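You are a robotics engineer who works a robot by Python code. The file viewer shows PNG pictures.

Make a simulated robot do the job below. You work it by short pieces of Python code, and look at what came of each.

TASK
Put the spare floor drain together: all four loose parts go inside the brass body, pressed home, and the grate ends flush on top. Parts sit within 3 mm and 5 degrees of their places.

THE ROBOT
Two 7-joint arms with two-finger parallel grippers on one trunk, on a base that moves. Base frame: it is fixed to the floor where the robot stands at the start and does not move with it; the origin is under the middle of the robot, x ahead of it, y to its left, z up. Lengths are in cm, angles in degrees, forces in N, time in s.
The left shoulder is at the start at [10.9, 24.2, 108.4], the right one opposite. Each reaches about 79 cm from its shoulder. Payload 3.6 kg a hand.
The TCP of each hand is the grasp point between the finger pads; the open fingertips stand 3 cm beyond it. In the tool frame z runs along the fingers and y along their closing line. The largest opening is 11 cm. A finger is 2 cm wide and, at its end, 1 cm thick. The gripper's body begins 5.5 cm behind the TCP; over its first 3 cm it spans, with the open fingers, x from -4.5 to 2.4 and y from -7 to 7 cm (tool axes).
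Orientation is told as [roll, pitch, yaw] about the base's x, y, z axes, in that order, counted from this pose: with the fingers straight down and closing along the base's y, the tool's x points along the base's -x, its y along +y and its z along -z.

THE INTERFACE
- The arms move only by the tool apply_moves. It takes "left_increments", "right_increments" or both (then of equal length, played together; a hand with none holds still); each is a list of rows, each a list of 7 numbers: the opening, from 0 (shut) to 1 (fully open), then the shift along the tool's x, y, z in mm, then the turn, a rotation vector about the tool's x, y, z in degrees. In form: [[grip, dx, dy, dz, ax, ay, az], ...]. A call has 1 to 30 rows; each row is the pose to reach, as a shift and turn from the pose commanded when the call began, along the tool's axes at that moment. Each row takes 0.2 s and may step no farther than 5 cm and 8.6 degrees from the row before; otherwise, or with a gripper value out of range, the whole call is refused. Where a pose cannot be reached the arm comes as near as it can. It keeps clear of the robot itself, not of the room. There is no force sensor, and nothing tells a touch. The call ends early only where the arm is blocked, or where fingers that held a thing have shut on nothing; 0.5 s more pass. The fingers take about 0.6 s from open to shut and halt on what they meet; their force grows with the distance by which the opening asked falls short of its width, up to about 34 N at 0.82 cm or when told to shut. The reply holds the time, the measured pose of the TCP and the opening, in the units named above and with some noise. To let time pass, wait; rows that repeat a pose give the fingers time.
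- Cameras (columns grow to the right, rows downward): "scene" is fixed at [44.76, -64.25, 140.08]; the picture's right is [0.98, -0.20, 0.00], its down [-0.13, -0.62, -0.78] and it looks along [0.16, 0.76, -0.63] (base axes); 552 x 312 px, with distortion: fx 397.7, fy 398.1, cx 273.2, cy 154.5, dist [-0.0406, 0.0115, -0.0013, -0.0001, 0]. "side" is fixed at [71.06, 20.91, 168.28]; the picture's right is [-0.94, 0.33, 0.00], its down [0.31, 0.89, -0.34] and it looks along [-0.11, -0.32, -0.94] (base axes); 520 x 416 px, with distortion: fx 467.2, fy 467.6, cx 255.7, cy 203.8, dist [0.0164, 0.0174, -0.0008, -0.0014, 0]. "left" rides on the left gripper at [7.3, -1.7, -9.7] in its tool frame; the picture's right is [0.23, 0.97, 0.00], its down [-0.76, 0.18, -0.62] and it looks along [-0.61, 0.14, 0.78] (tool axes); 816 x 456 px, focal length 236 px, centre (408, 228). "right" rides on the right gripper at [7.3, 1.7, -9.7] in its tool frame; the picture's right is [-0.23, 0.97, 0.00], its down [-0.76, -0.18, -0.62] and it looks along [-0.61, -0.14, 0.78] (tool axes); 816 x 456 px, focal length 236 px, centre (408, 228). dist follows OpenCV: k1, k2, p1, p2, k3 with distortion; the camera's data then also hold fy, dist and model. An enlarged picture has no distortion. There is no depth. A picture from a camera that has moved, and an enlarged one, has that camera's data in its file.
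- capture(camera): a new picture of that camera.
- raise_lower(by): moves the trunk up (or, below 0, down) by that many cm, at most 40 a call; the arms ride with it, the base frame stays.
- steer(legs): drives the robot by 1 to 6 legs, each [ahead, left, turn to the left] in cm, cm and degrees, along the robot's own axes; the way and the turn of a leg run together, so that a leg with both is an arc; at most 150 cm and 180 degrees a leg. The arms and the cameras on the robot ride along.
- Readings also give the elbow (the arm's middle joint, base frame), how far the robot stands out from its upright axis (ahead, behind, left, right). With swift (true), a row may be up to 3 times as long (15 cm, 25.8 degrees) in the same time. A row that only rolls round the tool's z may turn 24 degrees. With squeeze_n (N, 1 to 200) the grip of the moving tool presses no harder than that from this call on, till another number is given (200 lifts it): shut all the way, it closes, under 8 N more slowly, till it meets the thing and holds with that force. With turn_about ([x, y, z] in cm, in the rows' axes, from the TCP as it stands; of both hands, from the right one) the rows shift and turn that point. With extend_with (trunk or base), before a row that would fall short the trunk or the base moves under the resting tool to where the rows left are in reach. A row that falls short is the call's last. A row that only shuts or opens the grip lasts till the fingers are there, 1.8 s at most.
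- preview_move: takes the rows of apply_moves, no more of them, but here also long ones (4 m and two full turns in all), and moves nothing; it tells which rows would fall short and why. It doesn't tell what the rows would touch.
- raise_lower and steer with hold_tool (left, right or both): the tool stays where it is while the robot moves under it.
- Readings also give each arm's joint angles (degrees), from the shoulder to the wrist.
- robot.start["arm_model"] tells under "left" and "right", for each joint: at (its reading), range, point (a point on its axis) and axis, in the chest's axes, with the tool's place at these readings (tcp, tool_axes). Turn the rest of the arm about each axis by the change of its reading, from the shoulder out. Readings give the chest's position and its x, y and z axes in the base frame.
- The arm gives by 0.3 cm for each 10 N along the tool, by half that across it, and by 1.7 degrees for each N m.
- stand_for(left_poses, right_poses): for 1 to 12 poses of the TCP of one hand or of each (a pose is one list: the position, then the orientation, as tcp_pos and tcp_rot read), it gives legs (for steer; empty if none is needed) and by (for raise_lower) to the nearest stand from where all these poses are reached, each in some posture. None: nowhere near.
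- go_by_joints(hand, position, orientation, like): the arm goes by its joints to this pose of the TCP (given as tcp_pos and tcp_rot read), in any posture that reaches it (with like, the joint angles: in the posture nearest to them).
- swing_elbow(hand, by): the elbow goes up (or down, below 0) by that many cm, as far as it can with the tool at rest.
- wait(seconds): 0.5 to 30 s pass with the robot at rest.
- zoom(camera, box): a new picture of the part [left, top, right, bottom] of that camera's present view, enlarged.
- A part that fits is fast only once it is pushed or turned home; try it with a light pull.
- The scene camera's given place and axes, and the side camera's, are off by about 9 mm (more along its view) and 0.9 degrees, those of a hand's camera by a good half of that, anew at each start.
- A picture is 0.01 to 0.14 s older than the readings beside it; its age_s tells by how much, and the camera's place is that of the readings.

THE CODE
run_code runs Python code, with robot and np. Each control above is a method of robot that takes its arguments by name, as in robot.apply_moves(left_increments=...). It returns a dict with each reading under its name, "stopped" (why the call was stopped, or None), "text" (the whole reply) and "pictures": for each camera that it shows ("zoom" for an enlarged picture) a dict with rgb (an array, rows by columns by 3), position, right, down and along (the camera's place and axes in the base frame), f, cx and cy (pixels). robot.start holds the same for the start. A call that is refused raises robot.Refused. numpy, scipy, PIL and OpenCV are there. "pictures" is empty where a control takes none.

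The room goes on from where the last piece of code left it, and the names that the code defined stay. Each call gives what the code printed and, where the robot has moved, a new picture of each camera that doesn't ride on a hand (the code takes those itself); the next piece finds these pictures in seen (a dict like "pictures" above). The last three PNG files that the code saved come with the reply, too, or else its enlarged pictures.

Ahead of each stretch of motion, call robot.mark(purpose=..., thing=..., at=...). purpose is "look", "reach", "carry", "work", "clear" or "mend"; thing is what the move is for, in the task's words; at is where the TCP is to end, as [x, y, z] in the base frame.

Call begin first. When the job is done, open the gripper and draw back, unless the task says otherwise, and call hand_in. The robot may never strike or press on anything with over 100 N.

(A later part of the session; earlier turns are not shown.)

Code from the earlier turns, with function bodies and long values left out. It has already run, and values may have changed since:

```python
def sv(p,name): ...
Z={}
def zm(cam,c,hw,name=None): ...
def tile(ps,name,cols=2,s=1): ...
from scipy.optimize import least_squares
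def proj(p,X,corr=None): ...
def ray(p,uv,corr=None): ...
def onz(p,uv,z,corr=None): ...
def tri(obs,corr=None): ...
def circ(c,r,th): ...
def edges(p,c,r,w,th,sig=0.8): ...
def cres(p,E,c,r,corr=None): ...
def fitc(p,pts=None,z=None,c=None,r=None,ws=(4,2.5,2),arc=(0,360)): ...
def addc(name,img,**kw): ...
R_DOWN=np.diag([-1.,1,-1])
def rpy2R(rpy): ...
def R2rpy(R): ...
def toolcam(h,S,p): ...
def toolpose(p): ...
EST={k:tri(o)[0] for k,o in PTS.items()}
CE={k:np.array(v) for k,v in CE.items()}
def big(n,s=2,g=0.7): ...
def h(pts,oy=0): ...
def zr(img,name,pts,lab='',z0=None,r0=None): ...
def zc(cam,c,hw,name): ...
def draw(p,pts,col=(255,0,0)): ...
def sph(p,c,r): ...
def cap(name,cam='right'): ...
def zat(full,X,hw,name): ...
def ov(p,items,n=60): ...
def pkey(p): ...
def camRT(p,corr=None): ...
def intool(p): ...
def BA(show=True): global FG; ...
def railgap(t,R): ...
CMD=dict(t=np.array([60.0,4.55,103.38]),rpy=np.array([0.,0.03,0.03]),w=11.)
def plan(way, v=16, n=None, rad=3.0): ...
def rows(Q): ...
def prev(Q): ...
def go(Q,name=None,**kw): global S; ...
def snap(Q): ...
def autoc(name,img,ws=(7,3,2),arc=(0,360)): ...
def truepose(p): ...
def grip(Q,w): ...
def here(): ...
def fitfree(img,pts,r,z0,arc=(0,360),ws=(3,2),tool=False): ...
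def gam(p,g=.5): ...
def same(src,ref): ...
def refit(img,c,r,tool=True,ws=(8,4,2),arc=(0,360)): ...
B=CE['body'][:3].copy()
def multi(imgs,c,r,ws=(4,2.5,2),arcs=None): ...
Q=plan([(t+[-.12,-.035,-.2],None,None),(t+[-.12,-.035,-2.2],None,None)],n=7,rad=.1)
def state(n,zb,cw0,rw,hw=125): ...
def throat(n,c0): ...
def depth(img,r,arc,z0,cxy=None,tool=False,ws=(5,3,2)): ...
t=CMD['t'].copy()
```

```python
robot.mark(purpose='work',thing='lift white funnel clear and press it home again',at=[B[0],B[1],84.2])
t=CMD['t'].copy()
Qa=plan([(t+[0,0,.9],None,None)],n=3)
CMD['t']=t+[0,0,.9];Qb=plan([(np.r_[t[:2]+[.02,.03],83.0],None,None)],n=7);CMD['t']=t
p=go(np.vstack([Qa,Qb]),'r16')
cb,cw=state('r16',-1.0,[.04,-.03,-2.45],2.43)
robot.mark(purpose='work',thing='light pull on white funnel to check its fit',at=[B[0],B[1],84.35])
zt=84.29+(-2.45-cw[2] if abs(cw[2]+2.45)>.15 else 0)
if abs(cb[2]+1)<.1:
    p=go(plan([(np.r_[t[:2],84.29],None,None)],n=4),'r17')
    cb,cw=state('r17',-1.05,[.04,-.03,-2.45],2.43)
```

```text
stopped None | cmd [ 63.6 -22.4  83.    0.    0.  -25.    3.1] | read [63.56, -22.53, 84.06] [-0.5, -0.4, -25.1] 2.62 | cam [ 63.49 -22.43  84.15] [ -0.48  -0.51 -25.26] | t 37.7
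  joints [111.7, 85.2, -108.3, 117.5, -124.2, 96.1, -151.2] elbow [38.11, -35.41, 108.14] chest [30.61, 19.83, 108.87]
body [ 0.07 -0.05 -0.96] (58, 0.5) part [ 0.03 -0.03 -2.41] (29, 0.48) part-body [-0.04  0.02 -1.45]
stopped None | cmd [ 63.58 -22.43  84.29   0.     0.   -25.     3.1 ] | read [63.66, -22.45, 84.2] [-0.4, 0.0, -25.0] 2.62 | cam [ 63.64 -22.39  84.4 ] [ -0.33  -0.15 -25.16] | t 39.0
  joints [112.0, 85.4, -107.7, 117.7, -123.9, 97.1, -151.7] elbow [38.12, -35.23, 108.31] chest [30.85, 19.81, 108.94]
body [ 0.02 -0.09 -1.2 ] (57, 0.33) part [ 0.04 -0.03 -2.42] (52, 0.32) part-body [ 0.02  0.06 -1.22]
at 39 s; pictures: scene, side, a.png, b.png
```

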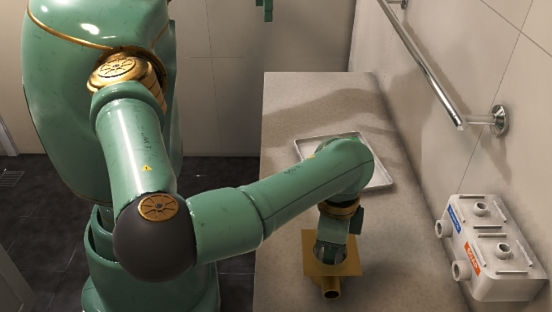

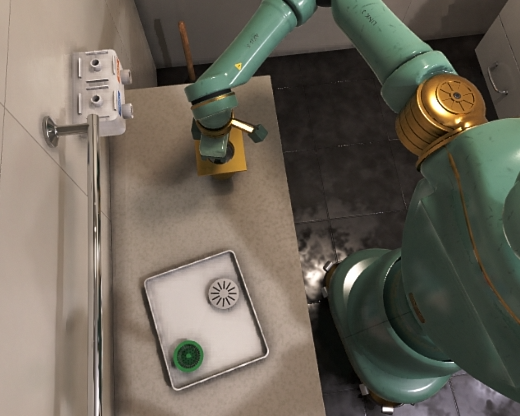

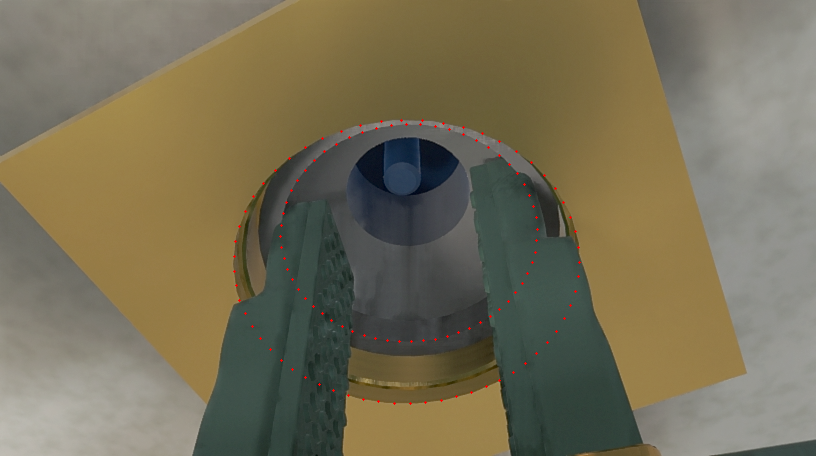

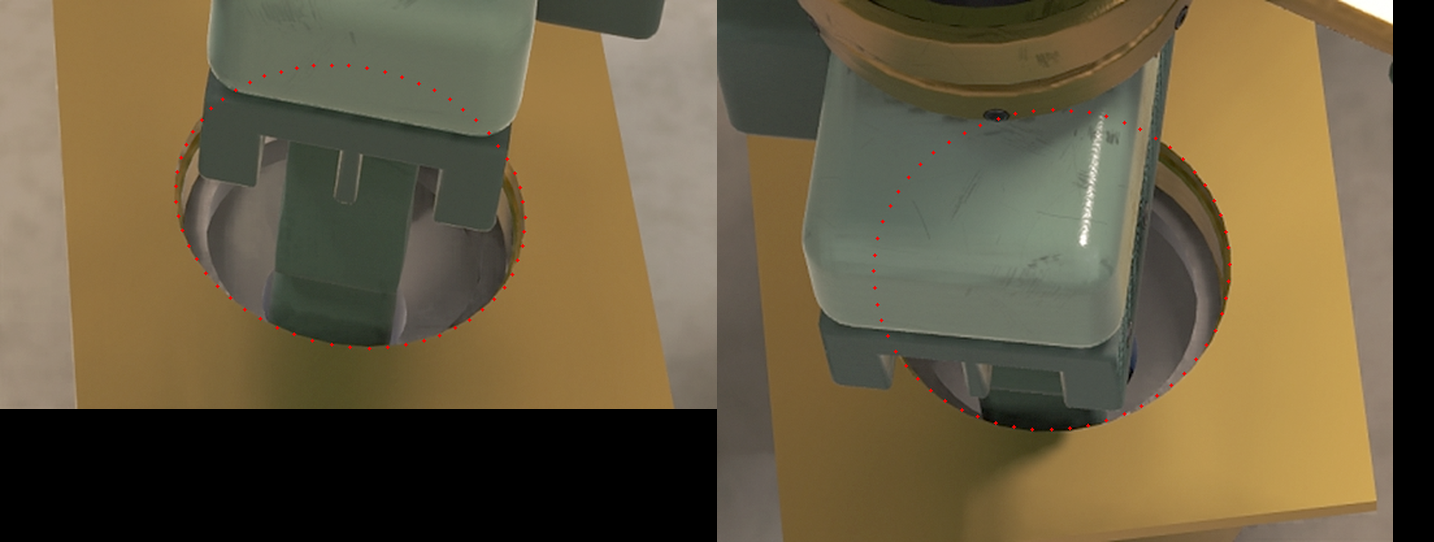

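```python
robot.mark(purpose='work',thing='press white funnel home in the brass body',at=[B[0],B[1],84.2])
t=CMD['t'].copy()
p=go(plan([(np.r_[t[:2]+[-.01,-.06],83.1],None,None)],n=4),'r18')
cb,cw=state('r18',-1.0,[.04,-.03,-2.42],2.43)
robot.mark(purpose='clear',thing='white funnel',at=[B[0],B[1],87.8])
t=CMD['t'].copy()
Qa=grip(plan([(np.r_[t[:2],83.9],None,None)],n=2),1.35)
CMD.update(t=Qa[-1,:3].copy(),w=1.35);Qb=plan([(np.r_[t[:2],87.7],None,None)],n=4);CMD.update(t=t,w=3.1)
p=go(np.vstack([Qa,Qb]),'r19')
zat('r19',B,85,'r19_body')
cb,qb=refit('r19_body',[0,0,-4.55],3.044,ws=(8,4,2));print(cb,qb)
cw,qw=refit('r19_body',cb-[0,0,1.45],2.43,ws=(6,3,2));print(cw,qw,cw-cb)
sv(ov(gam(intool(Z['r19_body']),.7),[np.r_[cb,3.044],np.r_[cw,2.43]]),'a.png')
tile([gam(zc('scene',(331,251),30,'s19'),.7),gam(zc('side',(220,151),24,'d19'),.7)],'b.png',s=1.3)
```

```text
stopped None | cmd [ 63.57 -22.49  83.1    0.     0.   -25.     3.1 ] | read [63.5, -22.51, 84.05] [-0.3, -0.3, -25.2] 2.62 | cam [ 63.53 -22.53  84.15] [ -0.29  -0.42 -25.19] | t 40.0
  joints [111.1, 85.3, -107.6, 117.5, -124.0, 96.0, -151.3] elbow [38.12, -35.23, 108.31] chest [30.68, 19.99, 108.97]
body [ 0.06 -0.03 -0.94] (58, 0.46) part [ 0.04 -0.03 -2.41] (34, 0.57) part-body [-0.02  0.   -1.47]
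stopped None | cmd [ 63.57 -22.49  87.7    0.     0.   -25.     1.35] | read [63.5, -22.6, 87.75] [-0.1, -0.1, -25.0] 1.34 | cam [ 63.46 -22.58  87.87] [ -0.03  -0.31 -25.17] | t 42.2
  joints [114.4, 86.7, -103.4, 118.6, -124.2, 104.8, -155.8] elbow [37.39, -35.67, 108.69] chest [30.83, 19.75, 108.8]
[ 0.04  0.08 -4.64] (63, 0.42)
[ 0.02  0.08 -6.1 ] (57, 0.37) [-0.01 -0.   -1.46]
at 42 s; pictures: scene, side, a.png, b.png
```

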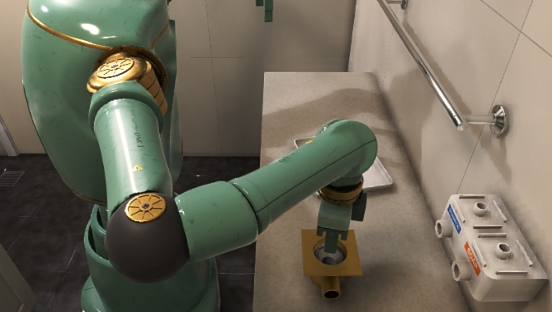

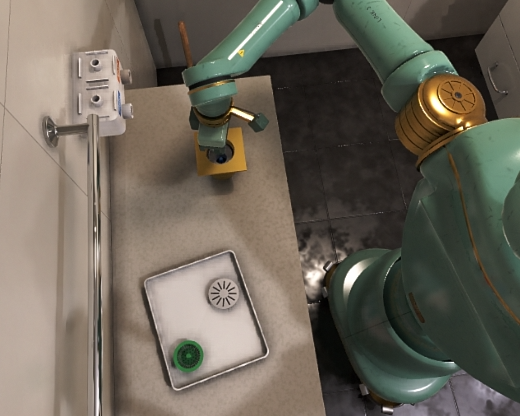

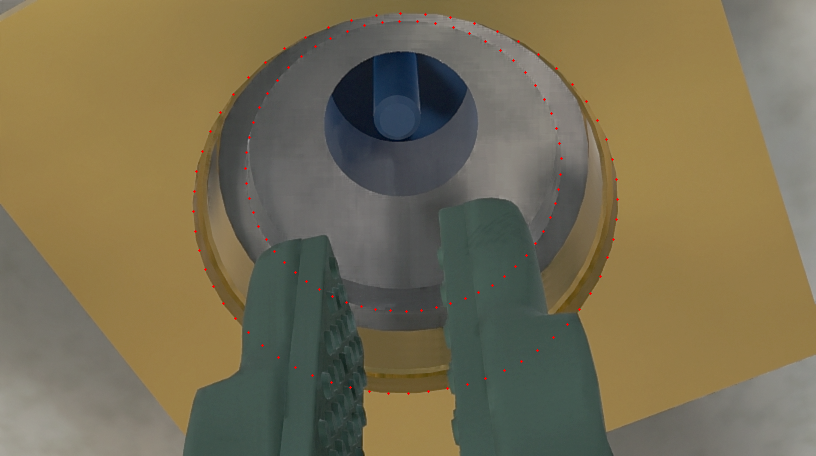

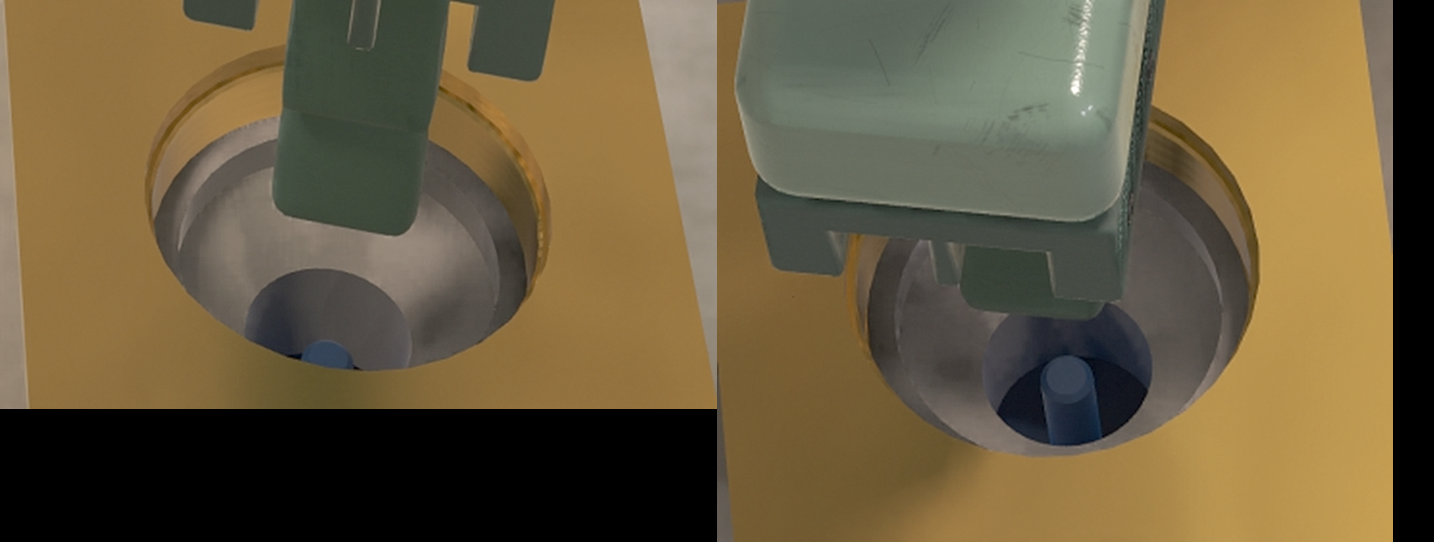

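```python
G=CE['green'][:3].copy()
Q=plan([([70,-6,87.5],None,None),([G[0]-1.2,G[1]-2.2,84.0],None,None),(np.r_[G[:2],82.3]+[.05,.1,-.03],None,None)],rad=6,v=16)
prev(Q)
if 'every row is in reach' in robot.preview_move(right_increments=rows(Q))['text']:
    robot.mark(purpose='reach',thing='green basket (loose drain part)',at=[G[0],G[1],80.35])
    p=go(Q,'r20');zat('r20',G,85,'r20_green')
    sv(ov(Z['r20_green'],[CE['green']]),'a.png')
    tile([ov(gam(zc('scene',(331,251),30,'s20'),.7),[np.r_[B-[0,0,1.46],2.43]]),zc('scene',(352,140),35,'s')],'b.png',s=1.3)
```

```text
rail gap 3.493665334330455 15
every row is in reach
stopped None | cmd [ 81.78  13.67  82.27   0.     0.   -25.     1.35] | read [81.62, 13.64, 82.38] [-0.2, 0.0, -25.0] 1.34 | cam [81.65 13.81 82.45] [ -0.08  -0.15 -25.28] | t 45.5
  joints [103.3, 12.6, -101.7, 69.8, -115.2, 93.8, -126.0] elbow [63.77, -8.37, 106.78] chest [30.95, 19.82, 108.69]
at 46 s; pictures: scene, side, a.png, b.png
```

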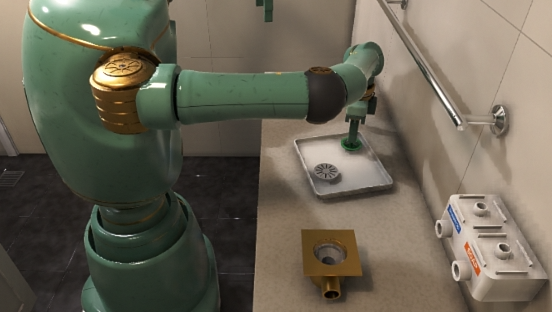

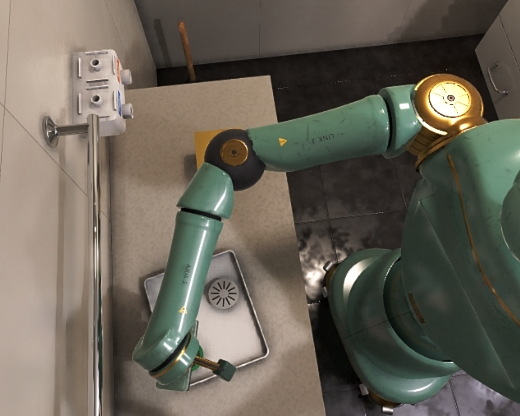

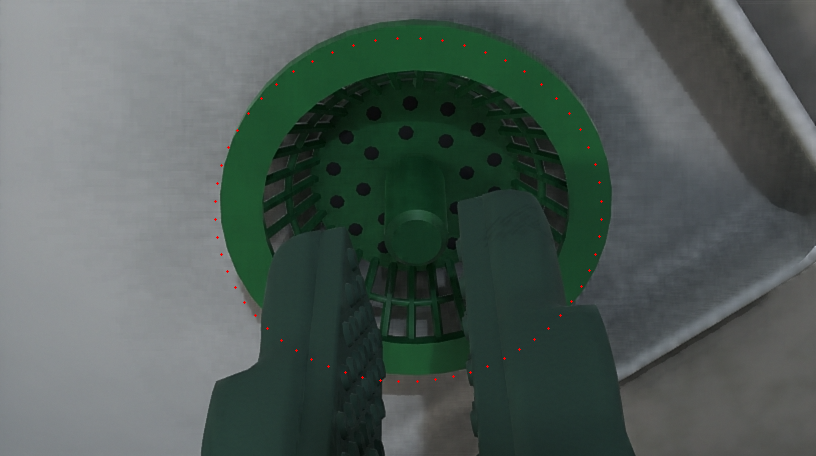

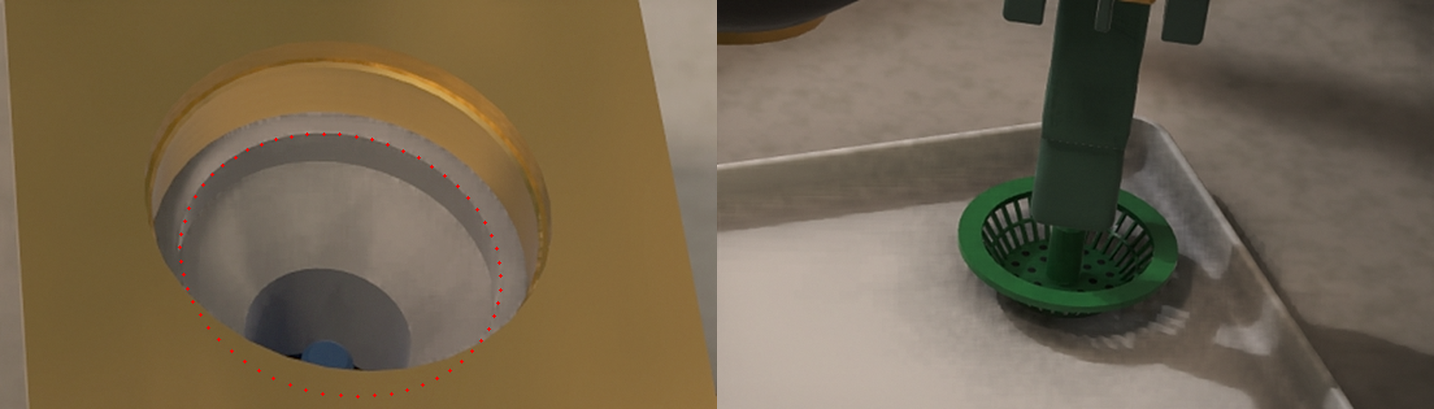

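```python
cg,q,_=fitfree('r20_green',[(221,205),(611,190),(415,375),(250,300),(585,280),(250,107)],2.804,-4.6,tool=True,arc=(-125,125));print(cg,q)
pt=intool(Z['r20_green']);print('post',onz(pt,(416,240),cg[2]+.64))
R,tt=toolpose(Z['r20']);T=R@R_DOWN;d=T@(cg-[0,0,-2.55]);print(d)
if q[0]>40 and np.linalg.norm(d[:2])<.4 and abs(d[2]+2.05)<.25:
    t=CMD['t'].copy()
    Q=plan([(t+[d[0],d[1],-.5],None,None),(t+d,None,None)],n=5,rad=.3)
    p=go(grip(Q,0),'r21');zc('right',(411,180),90,'r21_green')
    cg,q=refit('r21_green',[0,0,-2.55],2.804,ws=(10,4,2),arc=(-125,125));print(cg,q)
    sv(ov(intool(Z['r21_green']),[np.r_[cg,2.804]]),'a.png')
    tile([ov(zc('scene',(352,142),30,'s'),[CE['green']])],'b.png',cols=1,s=1.3)
```

```text
[ 0.   -0.03 -4.58] (59, 0.24)
post [[-0.01 -0.02 -3.94]]
[-0.01 -0.03 -2.03]
stopped None | cmd [ 81.77  13.64  80.24   0.     0.   -25.     0.  ] | read [81.59, 13.63, 80.23] [-0.2, -0.1, -25.0] 0.78 | cam [81.59 13.73 80.39] [ -0.02  -0.12 -25.15] | t 47.5
  joints [101.1, 12.3, -102.2, 68.9, -115.8, 91.7, -125.2] elbow [63.88, -8.42, 105.98] chest [30.95, 19.81, 108.68]
[ 0.03 -0.02 -2.49] (47, 0.28)
at 47 s; pictures: scene, side, a.png, b.png
```

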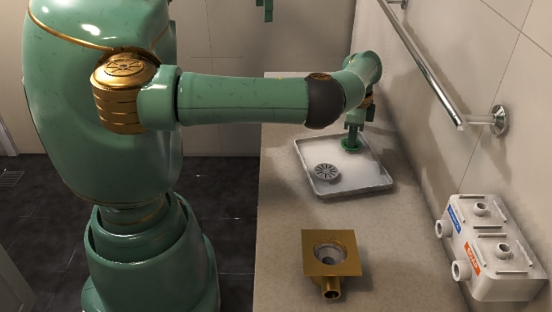

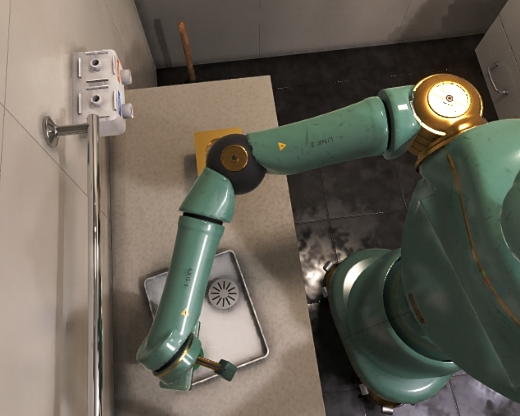

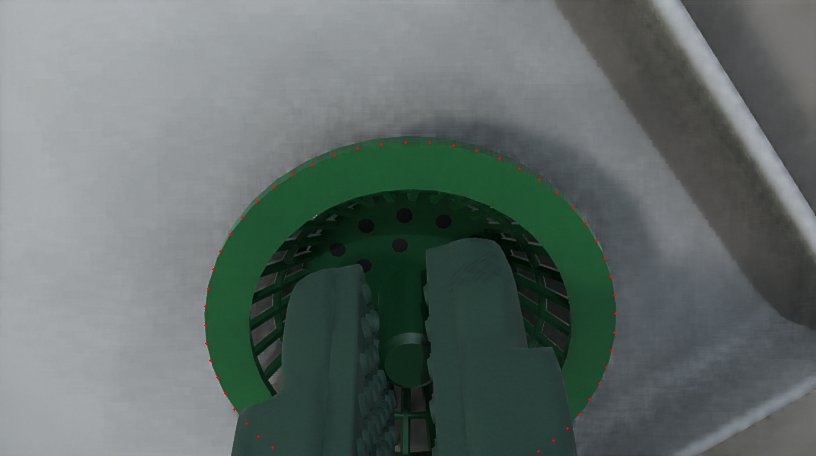

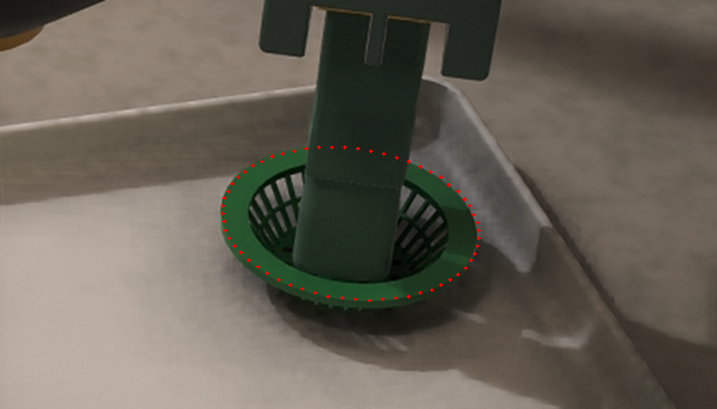

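```python
t=CMD['t'].copy()
Q=plan([(t+[-.2,-.2,3.2],None,None),([72,-4,88.8],None,None),([B[0]+.2,B[1]+.6,89.2],None,None),([63.55,-22.45,86.9],None,None)],rad=4,v=16)
prev(Q)
robot.mark(purpose='carry',thing='green basket into the brass body',at=[B[0],B[1],84.5])
p=go(Q,'r22');zc('right',(411,185),110,'r22_body')
cg,q=refit('r22_body',cg,2.804,ws=(6,3,2),arc=(-125,125));print(cg,q)
sv(gam(Z['r22_body'],.8),'a.png')
tile([ov(zc('scene',(331,247),35,'s22'),[CE['body']]),ov(zc('side',(220,149),28,'d22'),[CE['body']])],'b.png',s=1.3)
```

```text
rail gap 3.4335011996611833 16
every row is in reach
stopped None | cmd [ 63.55 -22.45  86.9    0.     0.   -25.     0.  ] | read [63.57, -22.46, 86.99] [-0.1, -0.1, -25.0] 0.78 | cam [ 63.46 -22.46  87.02] [ -0.11  -0.22 -25.13] | t 51.1
  joints [120.3, 86.3, -110.8, 118.7, -123.6, 102.6, -154.5] elbow [37.62, -35.39, 108.62] chest [30.92, 19.79, 108.69]
[ 0.02 -0.01 -2.48] (49, 0.38)
at 51 s; pictures: scene, side, a.png, b.png
```

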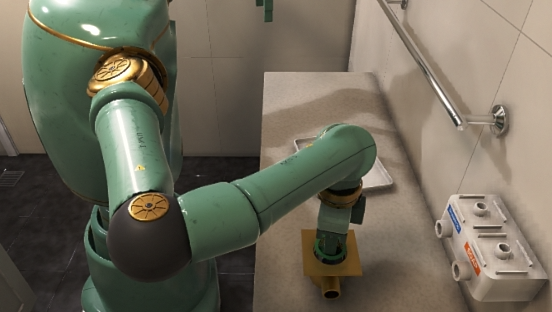

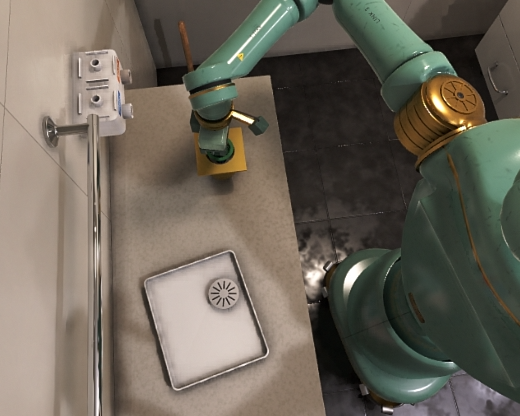

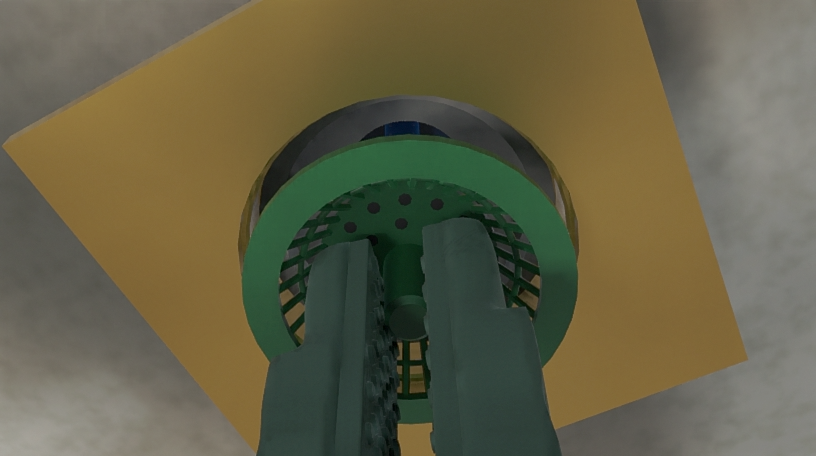

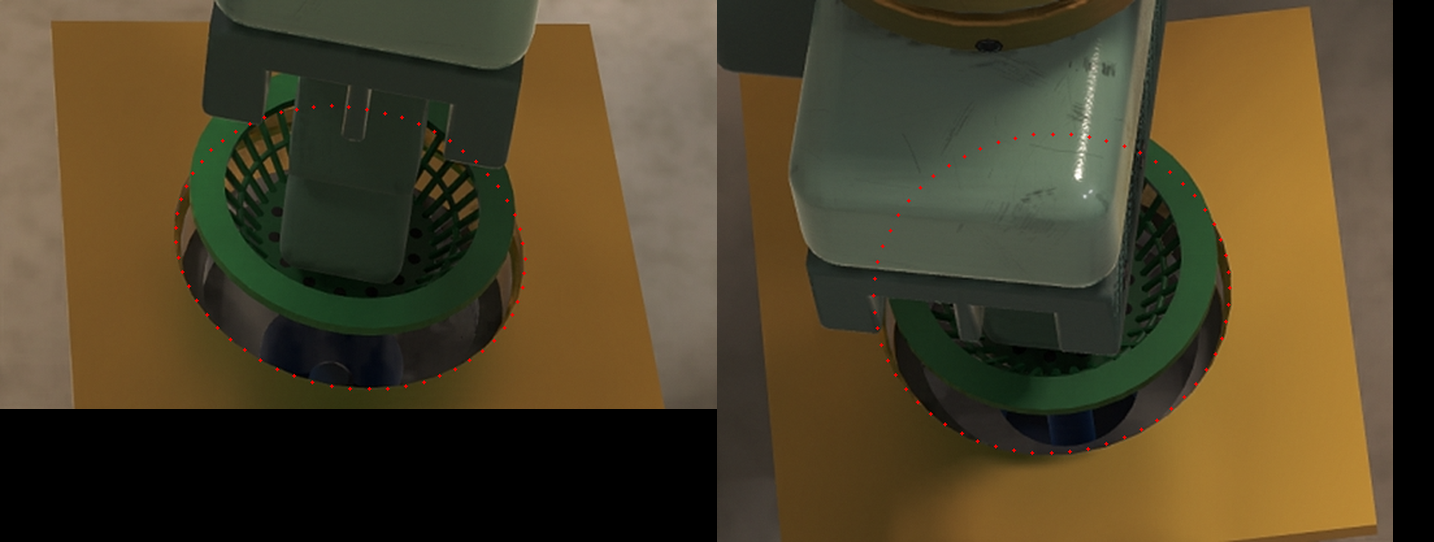

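```python
cb,q,_=fitfree('r22_body',[(238,248),(405,95),(579,240),(275,155),(545,160)],3.044,-3.7,tool=True);print('body in tool',cb,q)
R,tt=toolpose(Z['r22']);T=R@R_DOWN
d=T@(cb-cg);print('hand cam',d)
c,q=multi(['s22','d22'],B-d,2.21,ws=(3,2,1.5));print('fixed',B-c,q)
if np.linalg.norm(d-(B-c))<.12:
    d=(d+B-c)/2;t=CMD['t'].copy()
    Q=plan([(t+[d[0]*.8,d[1]*.8,-.6],None,None),(t+[d[0]*.8,d[1]*.8,d[2]-1.26-.45],None,None)],n=8,rad=.2)
    p=go(Q,'r23')
    cb,cw=state('r23',-1.1,cg+[0,0,.1],2.21)
```

```text
body in tool [ 0.09 -0.03 -3.79] (45, 0.47)
hand cam [ 0.06 -0.05 -1.31]
fixed [ 0.05 -0.06 -1.32] 98
stopped None | cmd [ 63.59 -22.5   83.88   0.     0.   -25.     0.  ] | read [63.67, -22.55, 84.4] [-0.2, -0.2, -25.0] 0.78 | cam [ 63.7  -22.47  84.43] [  0.05  -0.35 -25.16] | t 52.9
  joints [116.5, 85.6, -112.1, 117.8, -123.4, 96.5, -151.8] elbow [38.03, -35.43, 108.3] chest [30.83, 19.81, 108.81]
body [-0.02  0.01 -1.2 ] (62, 0.39) part [ 0.11 -0.05 -2.6 ] (37, 0.54) part-body [ 0.14 -0.06 -1.39]
at 53 s; pictures: scene, side, a.png, b.png
```

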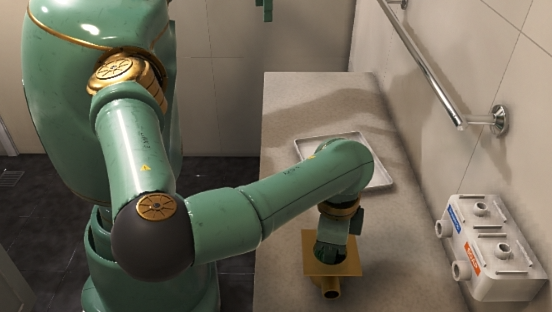

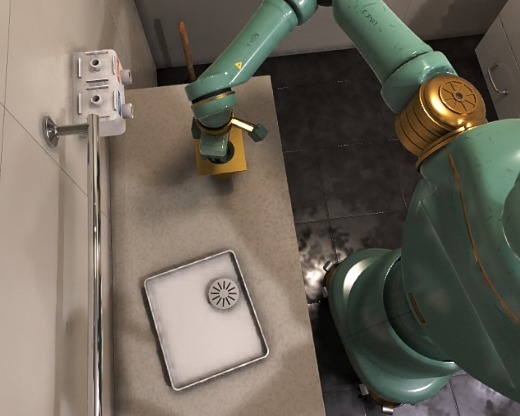

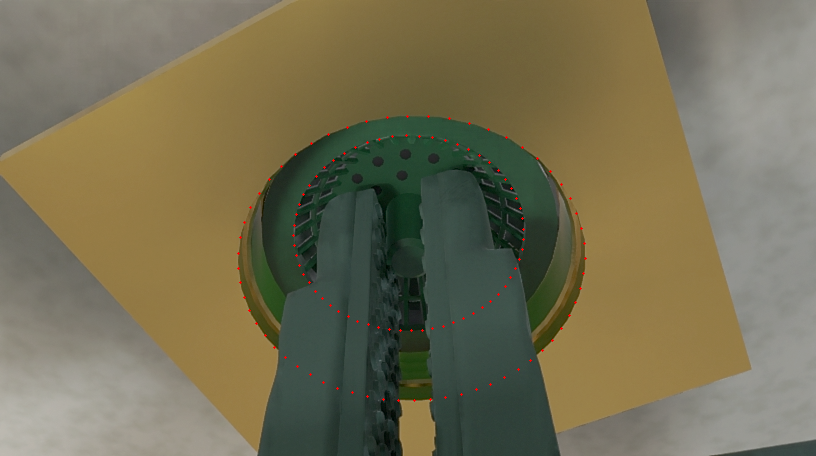

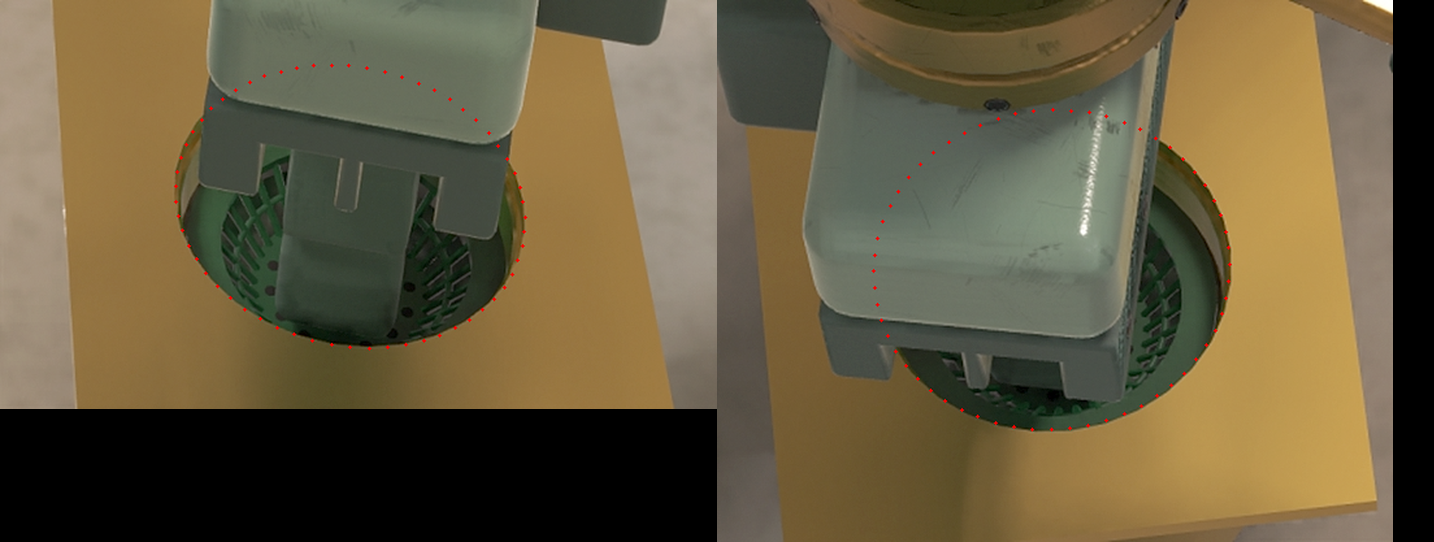

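```python
GR=CE['grate'][:3].copy()
X=onz(Z['side_grate'],[(261.5,75),(251.5,333),(129,201),(385,205)],GR[2])
angs=[np.degrees(np.arctan2(*(X[i]-X[i+1])[1::-1])) for i in(0,2)]
pa=np.degrees(np.arctan2(*(EST['D']-EST['A'])[1::-1]));dl=np.mean([(pa-a+15)%30-15 for a in angs]);print(angs,pa,dl)
robot.mark(purpose='clear',thing='green basket',at=[B[0],B[1],87.8])
t=CMD['t'].copy()
Qa=grip(plan([(np.r_[t[:2],84.2],None,None)],n=1),1.35)
CMD.update(t=Qa[-1,:3].copy(),w=1.35);Qb=plan([(np.r_[t[:2],87.7],None,None)],n=4);CMD.update(t=t,w=0)
p=go(np.vstack([Qa,Qb]),'r24')
zat('r24',B,90,'r24_body')
cb,qb=refit('r24_body',[0,0,-4.6],3.044,ws=(8,4,2));print(cb,qb)
cw,qw=refit('r24_body',cb-[0,0,1.27],2.21,ws=(5,3,2));print(cw,qw,cw-cb)
im1=ov(gam(intool(Z['r24_body']),.7),[np.r_[cb,3.044],np.r_[cw,2.21]])
if abs((cw-cb)[2]+1.27)<.2:
    robot.mark(purpose='reach',thing='grate',at=[GR[0],GR[1],80.1])
    yw=-25-dl
    Q=snap(plan([([GR[0]-2.5,GR[1]-8.5,87],[0,0,-25-dl*.75],7.2),(np.r_[GR[:2],81.6]+[.1,.02,-.1],[0,0,yw],None)],rad=9,v=16))
    p=go(Q,'r25');zat('r25',GR,110,'r25_grate')
    tile([im1,ov(Z['r25_grate'],[CE['grate']])],'a.png',cols=1)
    tile([ov(gam(zc('scene',(331,251),30,'s25'),.7),[np.r_[B-[0,0,1.27],2.21]]),zc('scene',(327,168),35,'s')],'b.png',s=1.3)
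else: sv(im1,'a.png')
```

```text
[np.float64(-110.2086419924453), np.float64(-20.206439461726777)] -12.054843461114496 8.152697265971536
stopped None | cmd [ 63.59 -22.5   87.7    0.     0.   -25.     1.35] | read [63.7, -22.72, 87.58] [-0.2, -0.2, -25.0] 1.34 | cam [ 63.63 -22.45  87.87] [ -0.02  -0.29 -25.11] | t 54.8
  joints [119.5, 86.4, -108.6, 118.6, -123.9, 104.3, -155.5] elbow [37.36, -35.21, 108.82] chest [30.9, 19.79, 108.62]
[-0.09  0.   -4.48] (67, 0.45)
[-0.08  0.01 -5.82] (55, 0.4) [ 0.01  0.01 -1.34]
stopped None | cmd [ 72.01   4.66  81.5    0.     0.   -33.15   7.2 ] | read [72.13, 4.44, 81.53] [-0.1, 0.1, -33.0] 7.21 | cam [71.93  4.61 81.71] [ -0.02   0.11 -33.03] | t 57.6
  joints [103.1, 36.7, -102.8, 105.4, -122.1, 92.2, -105.1] elbow [59.43, -20.63, 107.11] chest [30.8, 19.7, 108.94]
at 58 s; pictures: scene, side, a.png, b.png
```

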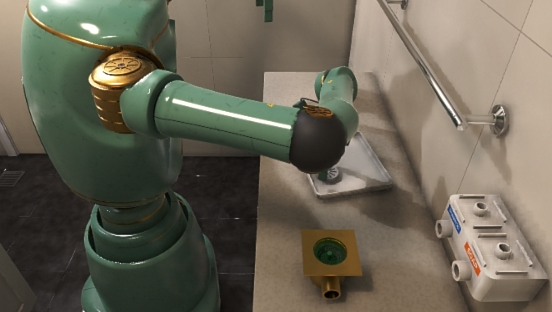

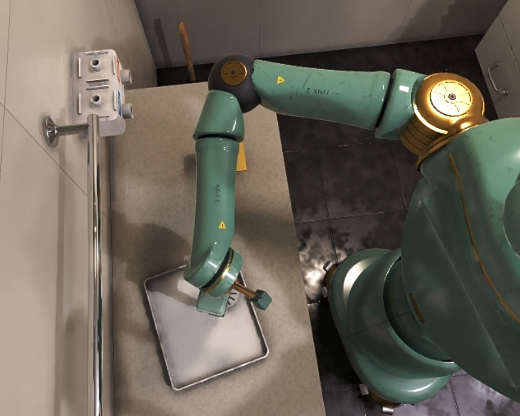

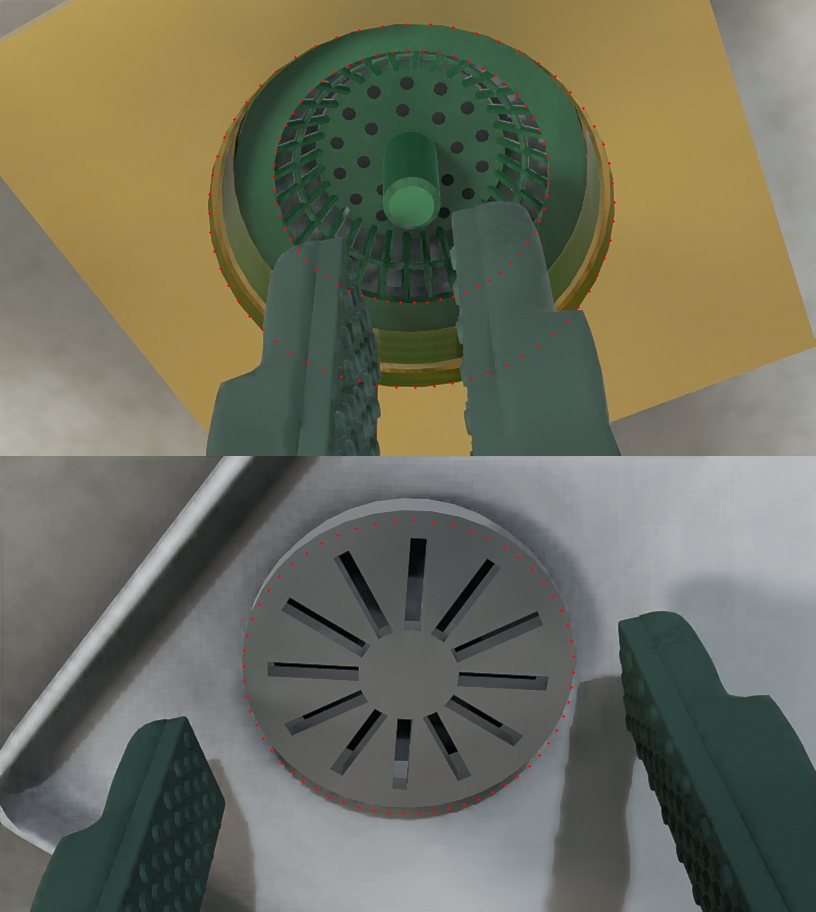

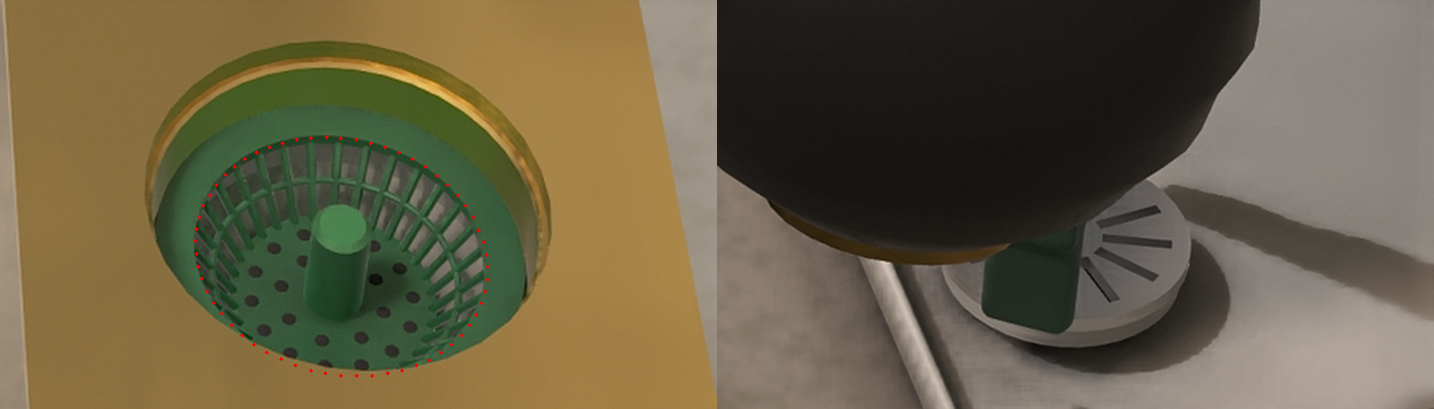

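```python
cg,q,_=fitfree('r25_grate',[(243,210),(412,55),(576,205),(410,351)],2.989,-4.1,tool=True);print(cg,q)
R,tt=toolpose(Z['r25']);T=R@R_DOWN;d=T@(cg-[0,0,-2.48]);print(d)
if q[0]>40 and np.linalg.norm(d[:2])<.4 and abs(d[2]+1.6)<.25:
    t=CMD['t'].copy()
    Q=plan([(t+d,None,None)],n=4)
    p=go(grip(Q,0),'r26',squeeze_n=22);zc('right',(411,185),110,'r26_grate')
    cg,q=refit('r26_grate',[0,0,-2.48],2.989,ws=(8,4,2),arc=(-120,120));print(cg,q)
    sv(ov(intool(Z['r26_grate']),[np.r_[cg,2.989]]),'a.png')
    tile([ov(zc('scene',(327,170),30,'s'),[CE['grate']])],'b.png',cols=1,s=1.3)
```

```text
[-0.19  0.06 -4.13] (84, 0.24)
[-0.12  0.16 -1.65]
stopped None | cmd [ 71.89   4.82  79.85   0.     0.   -33.15   0.  ] | read [71.9, 4.74, 79.9] [-0.2, 0.2, -33.0] 5.89 | cam [71.99  4.65 80.03] [ -0.17   0.1  -33.01] | t 59.3
  joints [101.2, 36.0, -103.4, 104.6, -123.1, 90.6, -104.1] elbow [59.52, -20.64, 106.33] chest [30.8, 19.71, 108.93]
[ 0.02 -0.02 -2.44] (64, 0.35)
at 59 s; pictures: scene, side, a.png, b.png
```

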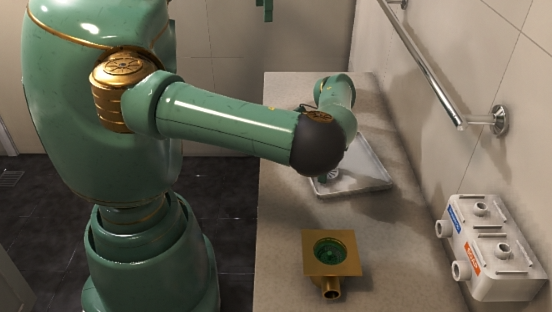

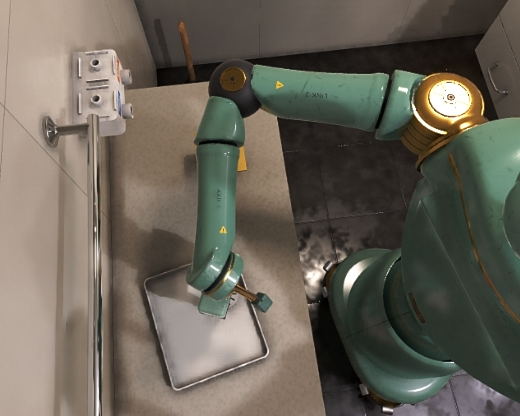

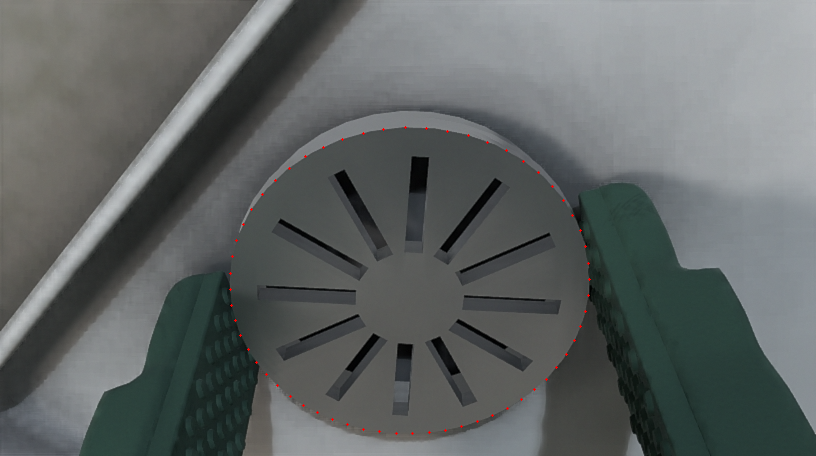

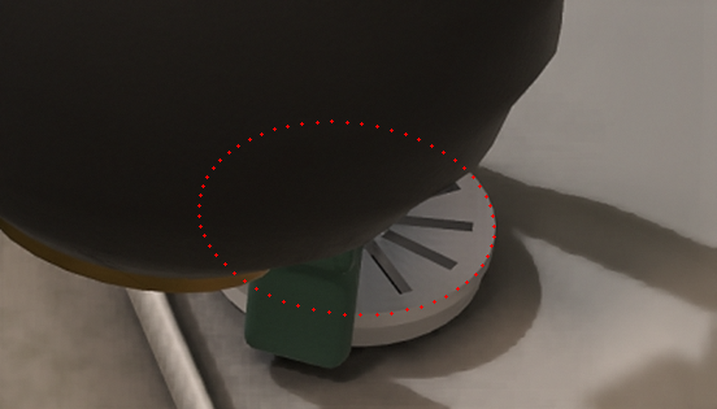

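```python
t=CMD['t'].copy()
Q=plan([(t+[0,-.1,3.5],None,None),([68,-8,88.7],[0,0,-29],None),([B[0]+.1,B[1]+.5,89.0],[0,0,-25],None),([63.58,-22.5,87.3],None,None)],rad=4,v=14)
robot.mark(purpose='carry',thing='grate onto the top of the brass body',at=[B[0],B[1],86.4])
p=go(Q,'r27');zc('right',(411,180),115,'r27_body')
cg,q=refit('r27_body',cg,2.989,ws=(6,3,2),arc=(-125,125));print(cg,q)
sv(ov(gam(intool(Z['r27_body']),.8),[np.r_[cg,2.989]]),'a.png')
tile([ov(zc('scene',(331,246),37,'s27'),[CE['body']]),ov(zc('side',(220,149),28,'d27'),[CE['body']])],'b.png',s=1.3)
```

```text
stopped None | cmd [ 63.58 -22.5   87.3    0.     0.   -25.     0.  ] | read [63.62, -22.64, 87.41] [0.0, 0.0, -25.1] 5.89 | cam [ 63.6  -22.59  87.48] [  0.07  -0.12 -25.  ] | t 62.6
  joints [118.8, 86.3, -108.9, 118.2, -123.7, 103.3, -155.5] elbow [37.63, -35.61, 108.52] chest [30.79, 19.69, 108.94]
[ 0.03 -0.02 -2.44] (87, 0.24)
at 63 s; pictures: scene, side, a.png, b.png
```

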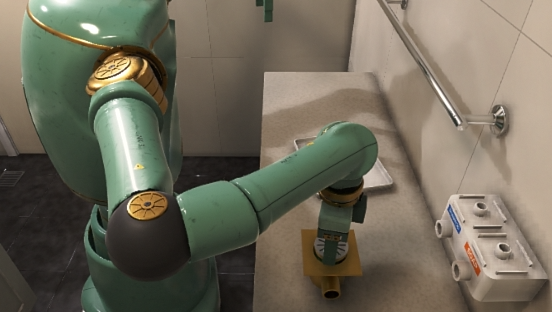

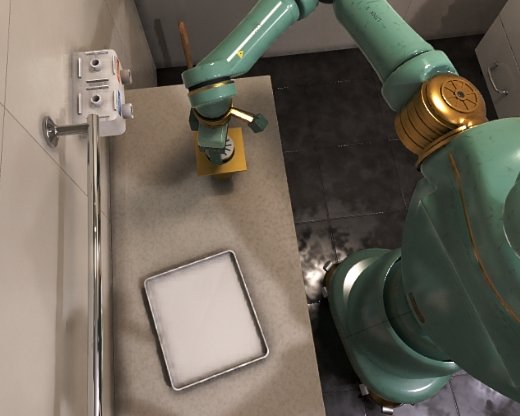

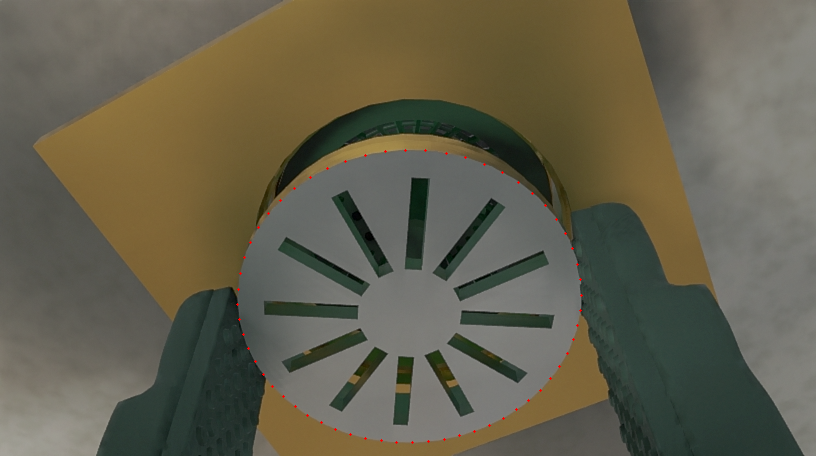

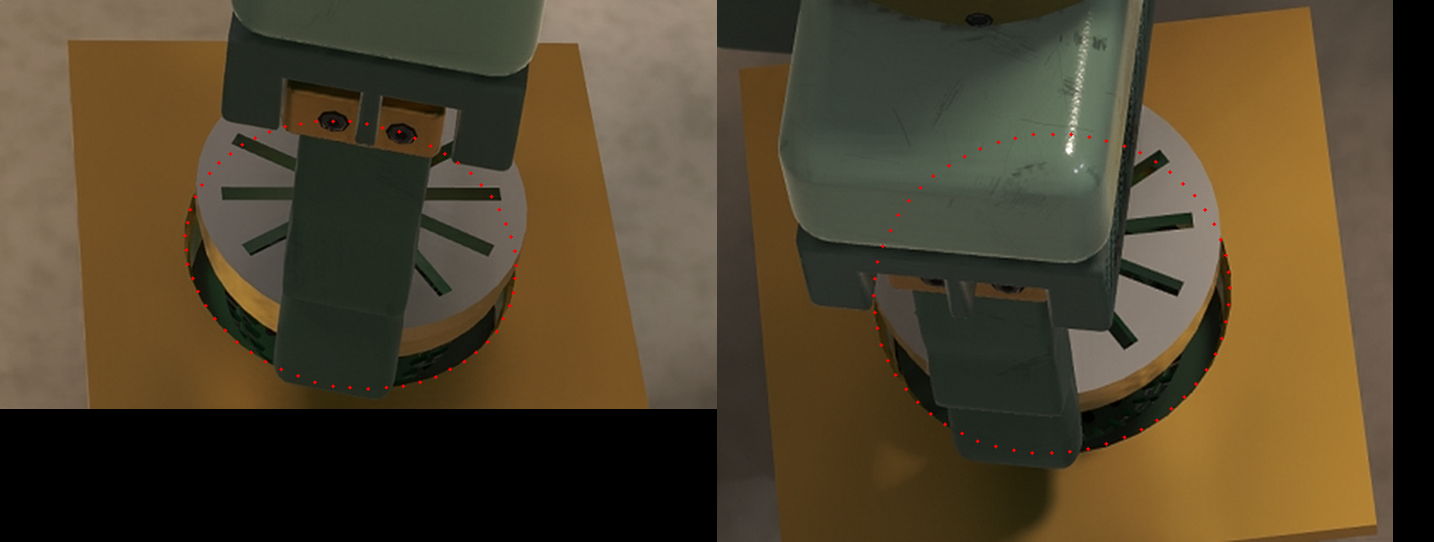

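```python
cb,q,_=fitfree('r27_body',[(258,215),(300,143),(412,99),(530,143),(571,215)],3.044,-4.15,tool=True,arc=(85,255));print('body in tool',cb,q)
R,tt=toolpose(Z['r27']);T=R@R_DOWN
d=T@(cb-cg);print('hand cam',d)
c,q=multi(['s27','d27'],B-d,2.989,ws=(4,2,1.5));print('fixed',B-c,q)
if np.linalg.norm(d-(B-c))<.2:
    d=.25*d+.75*(B-c);t=CMD['t'].copy()
    Q=plan([(t+[d[0],d[1],-.3],None,None),(t+[d[0],d[1],d[2]+.56+.06],None,None)],n=4,rad=.1)
    p=go(Q,'r28');zc('right',(411,180),115,'r28_body')
    cg2,q=refit('r28_body',cg,2.989,ws=(6,3,2),arc=(-125,125));print(cg2,q)
    sv(gam(Z['r28_body'],.8),'a.png')
    tile([ov(zc('scene',(331,249),37,'s28'),[CE['body']]),ov(zc('side',(220,150),28,'d28'),[CE['body']])],'b.png',s=1.3)
    c,q=multi(['s28','d28'],B+[0,0,.62],2.989,ws=(4,2,1.5));print('fixed',B-c,q)
```

```text
body in tool [-0.03  0.12 -4.28] (75, 0.44)
hand cam [ 0.01  0.15 -1.84]
fixed [ 0.    0.13 -1.8 ] 91
stopped None | cmd [ 63.59 -22.37  86.11   0.     0.   -25.     0.  ] | read [63.53, -22.4, 86.29] [0.0, 0.0, -24.8] 5.89 | cam [ 63.51 -22.47  86.44] [ -0.12  -0.08 -24.94] | t 63.7
  joints [117.1, 85.9, -109.5, 118.1, -123.5, 100.6, -153.8] elbow [37.92, -35.22, 108.43] chest [30.76, 19.7, 108.94]
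[ 0.02 -0.02 -2.44] (87, 0.23)
fixed [-0.01 -0.07 -0.62] 85
at 64 s; pictures: scene, side, a.png, b.png
```

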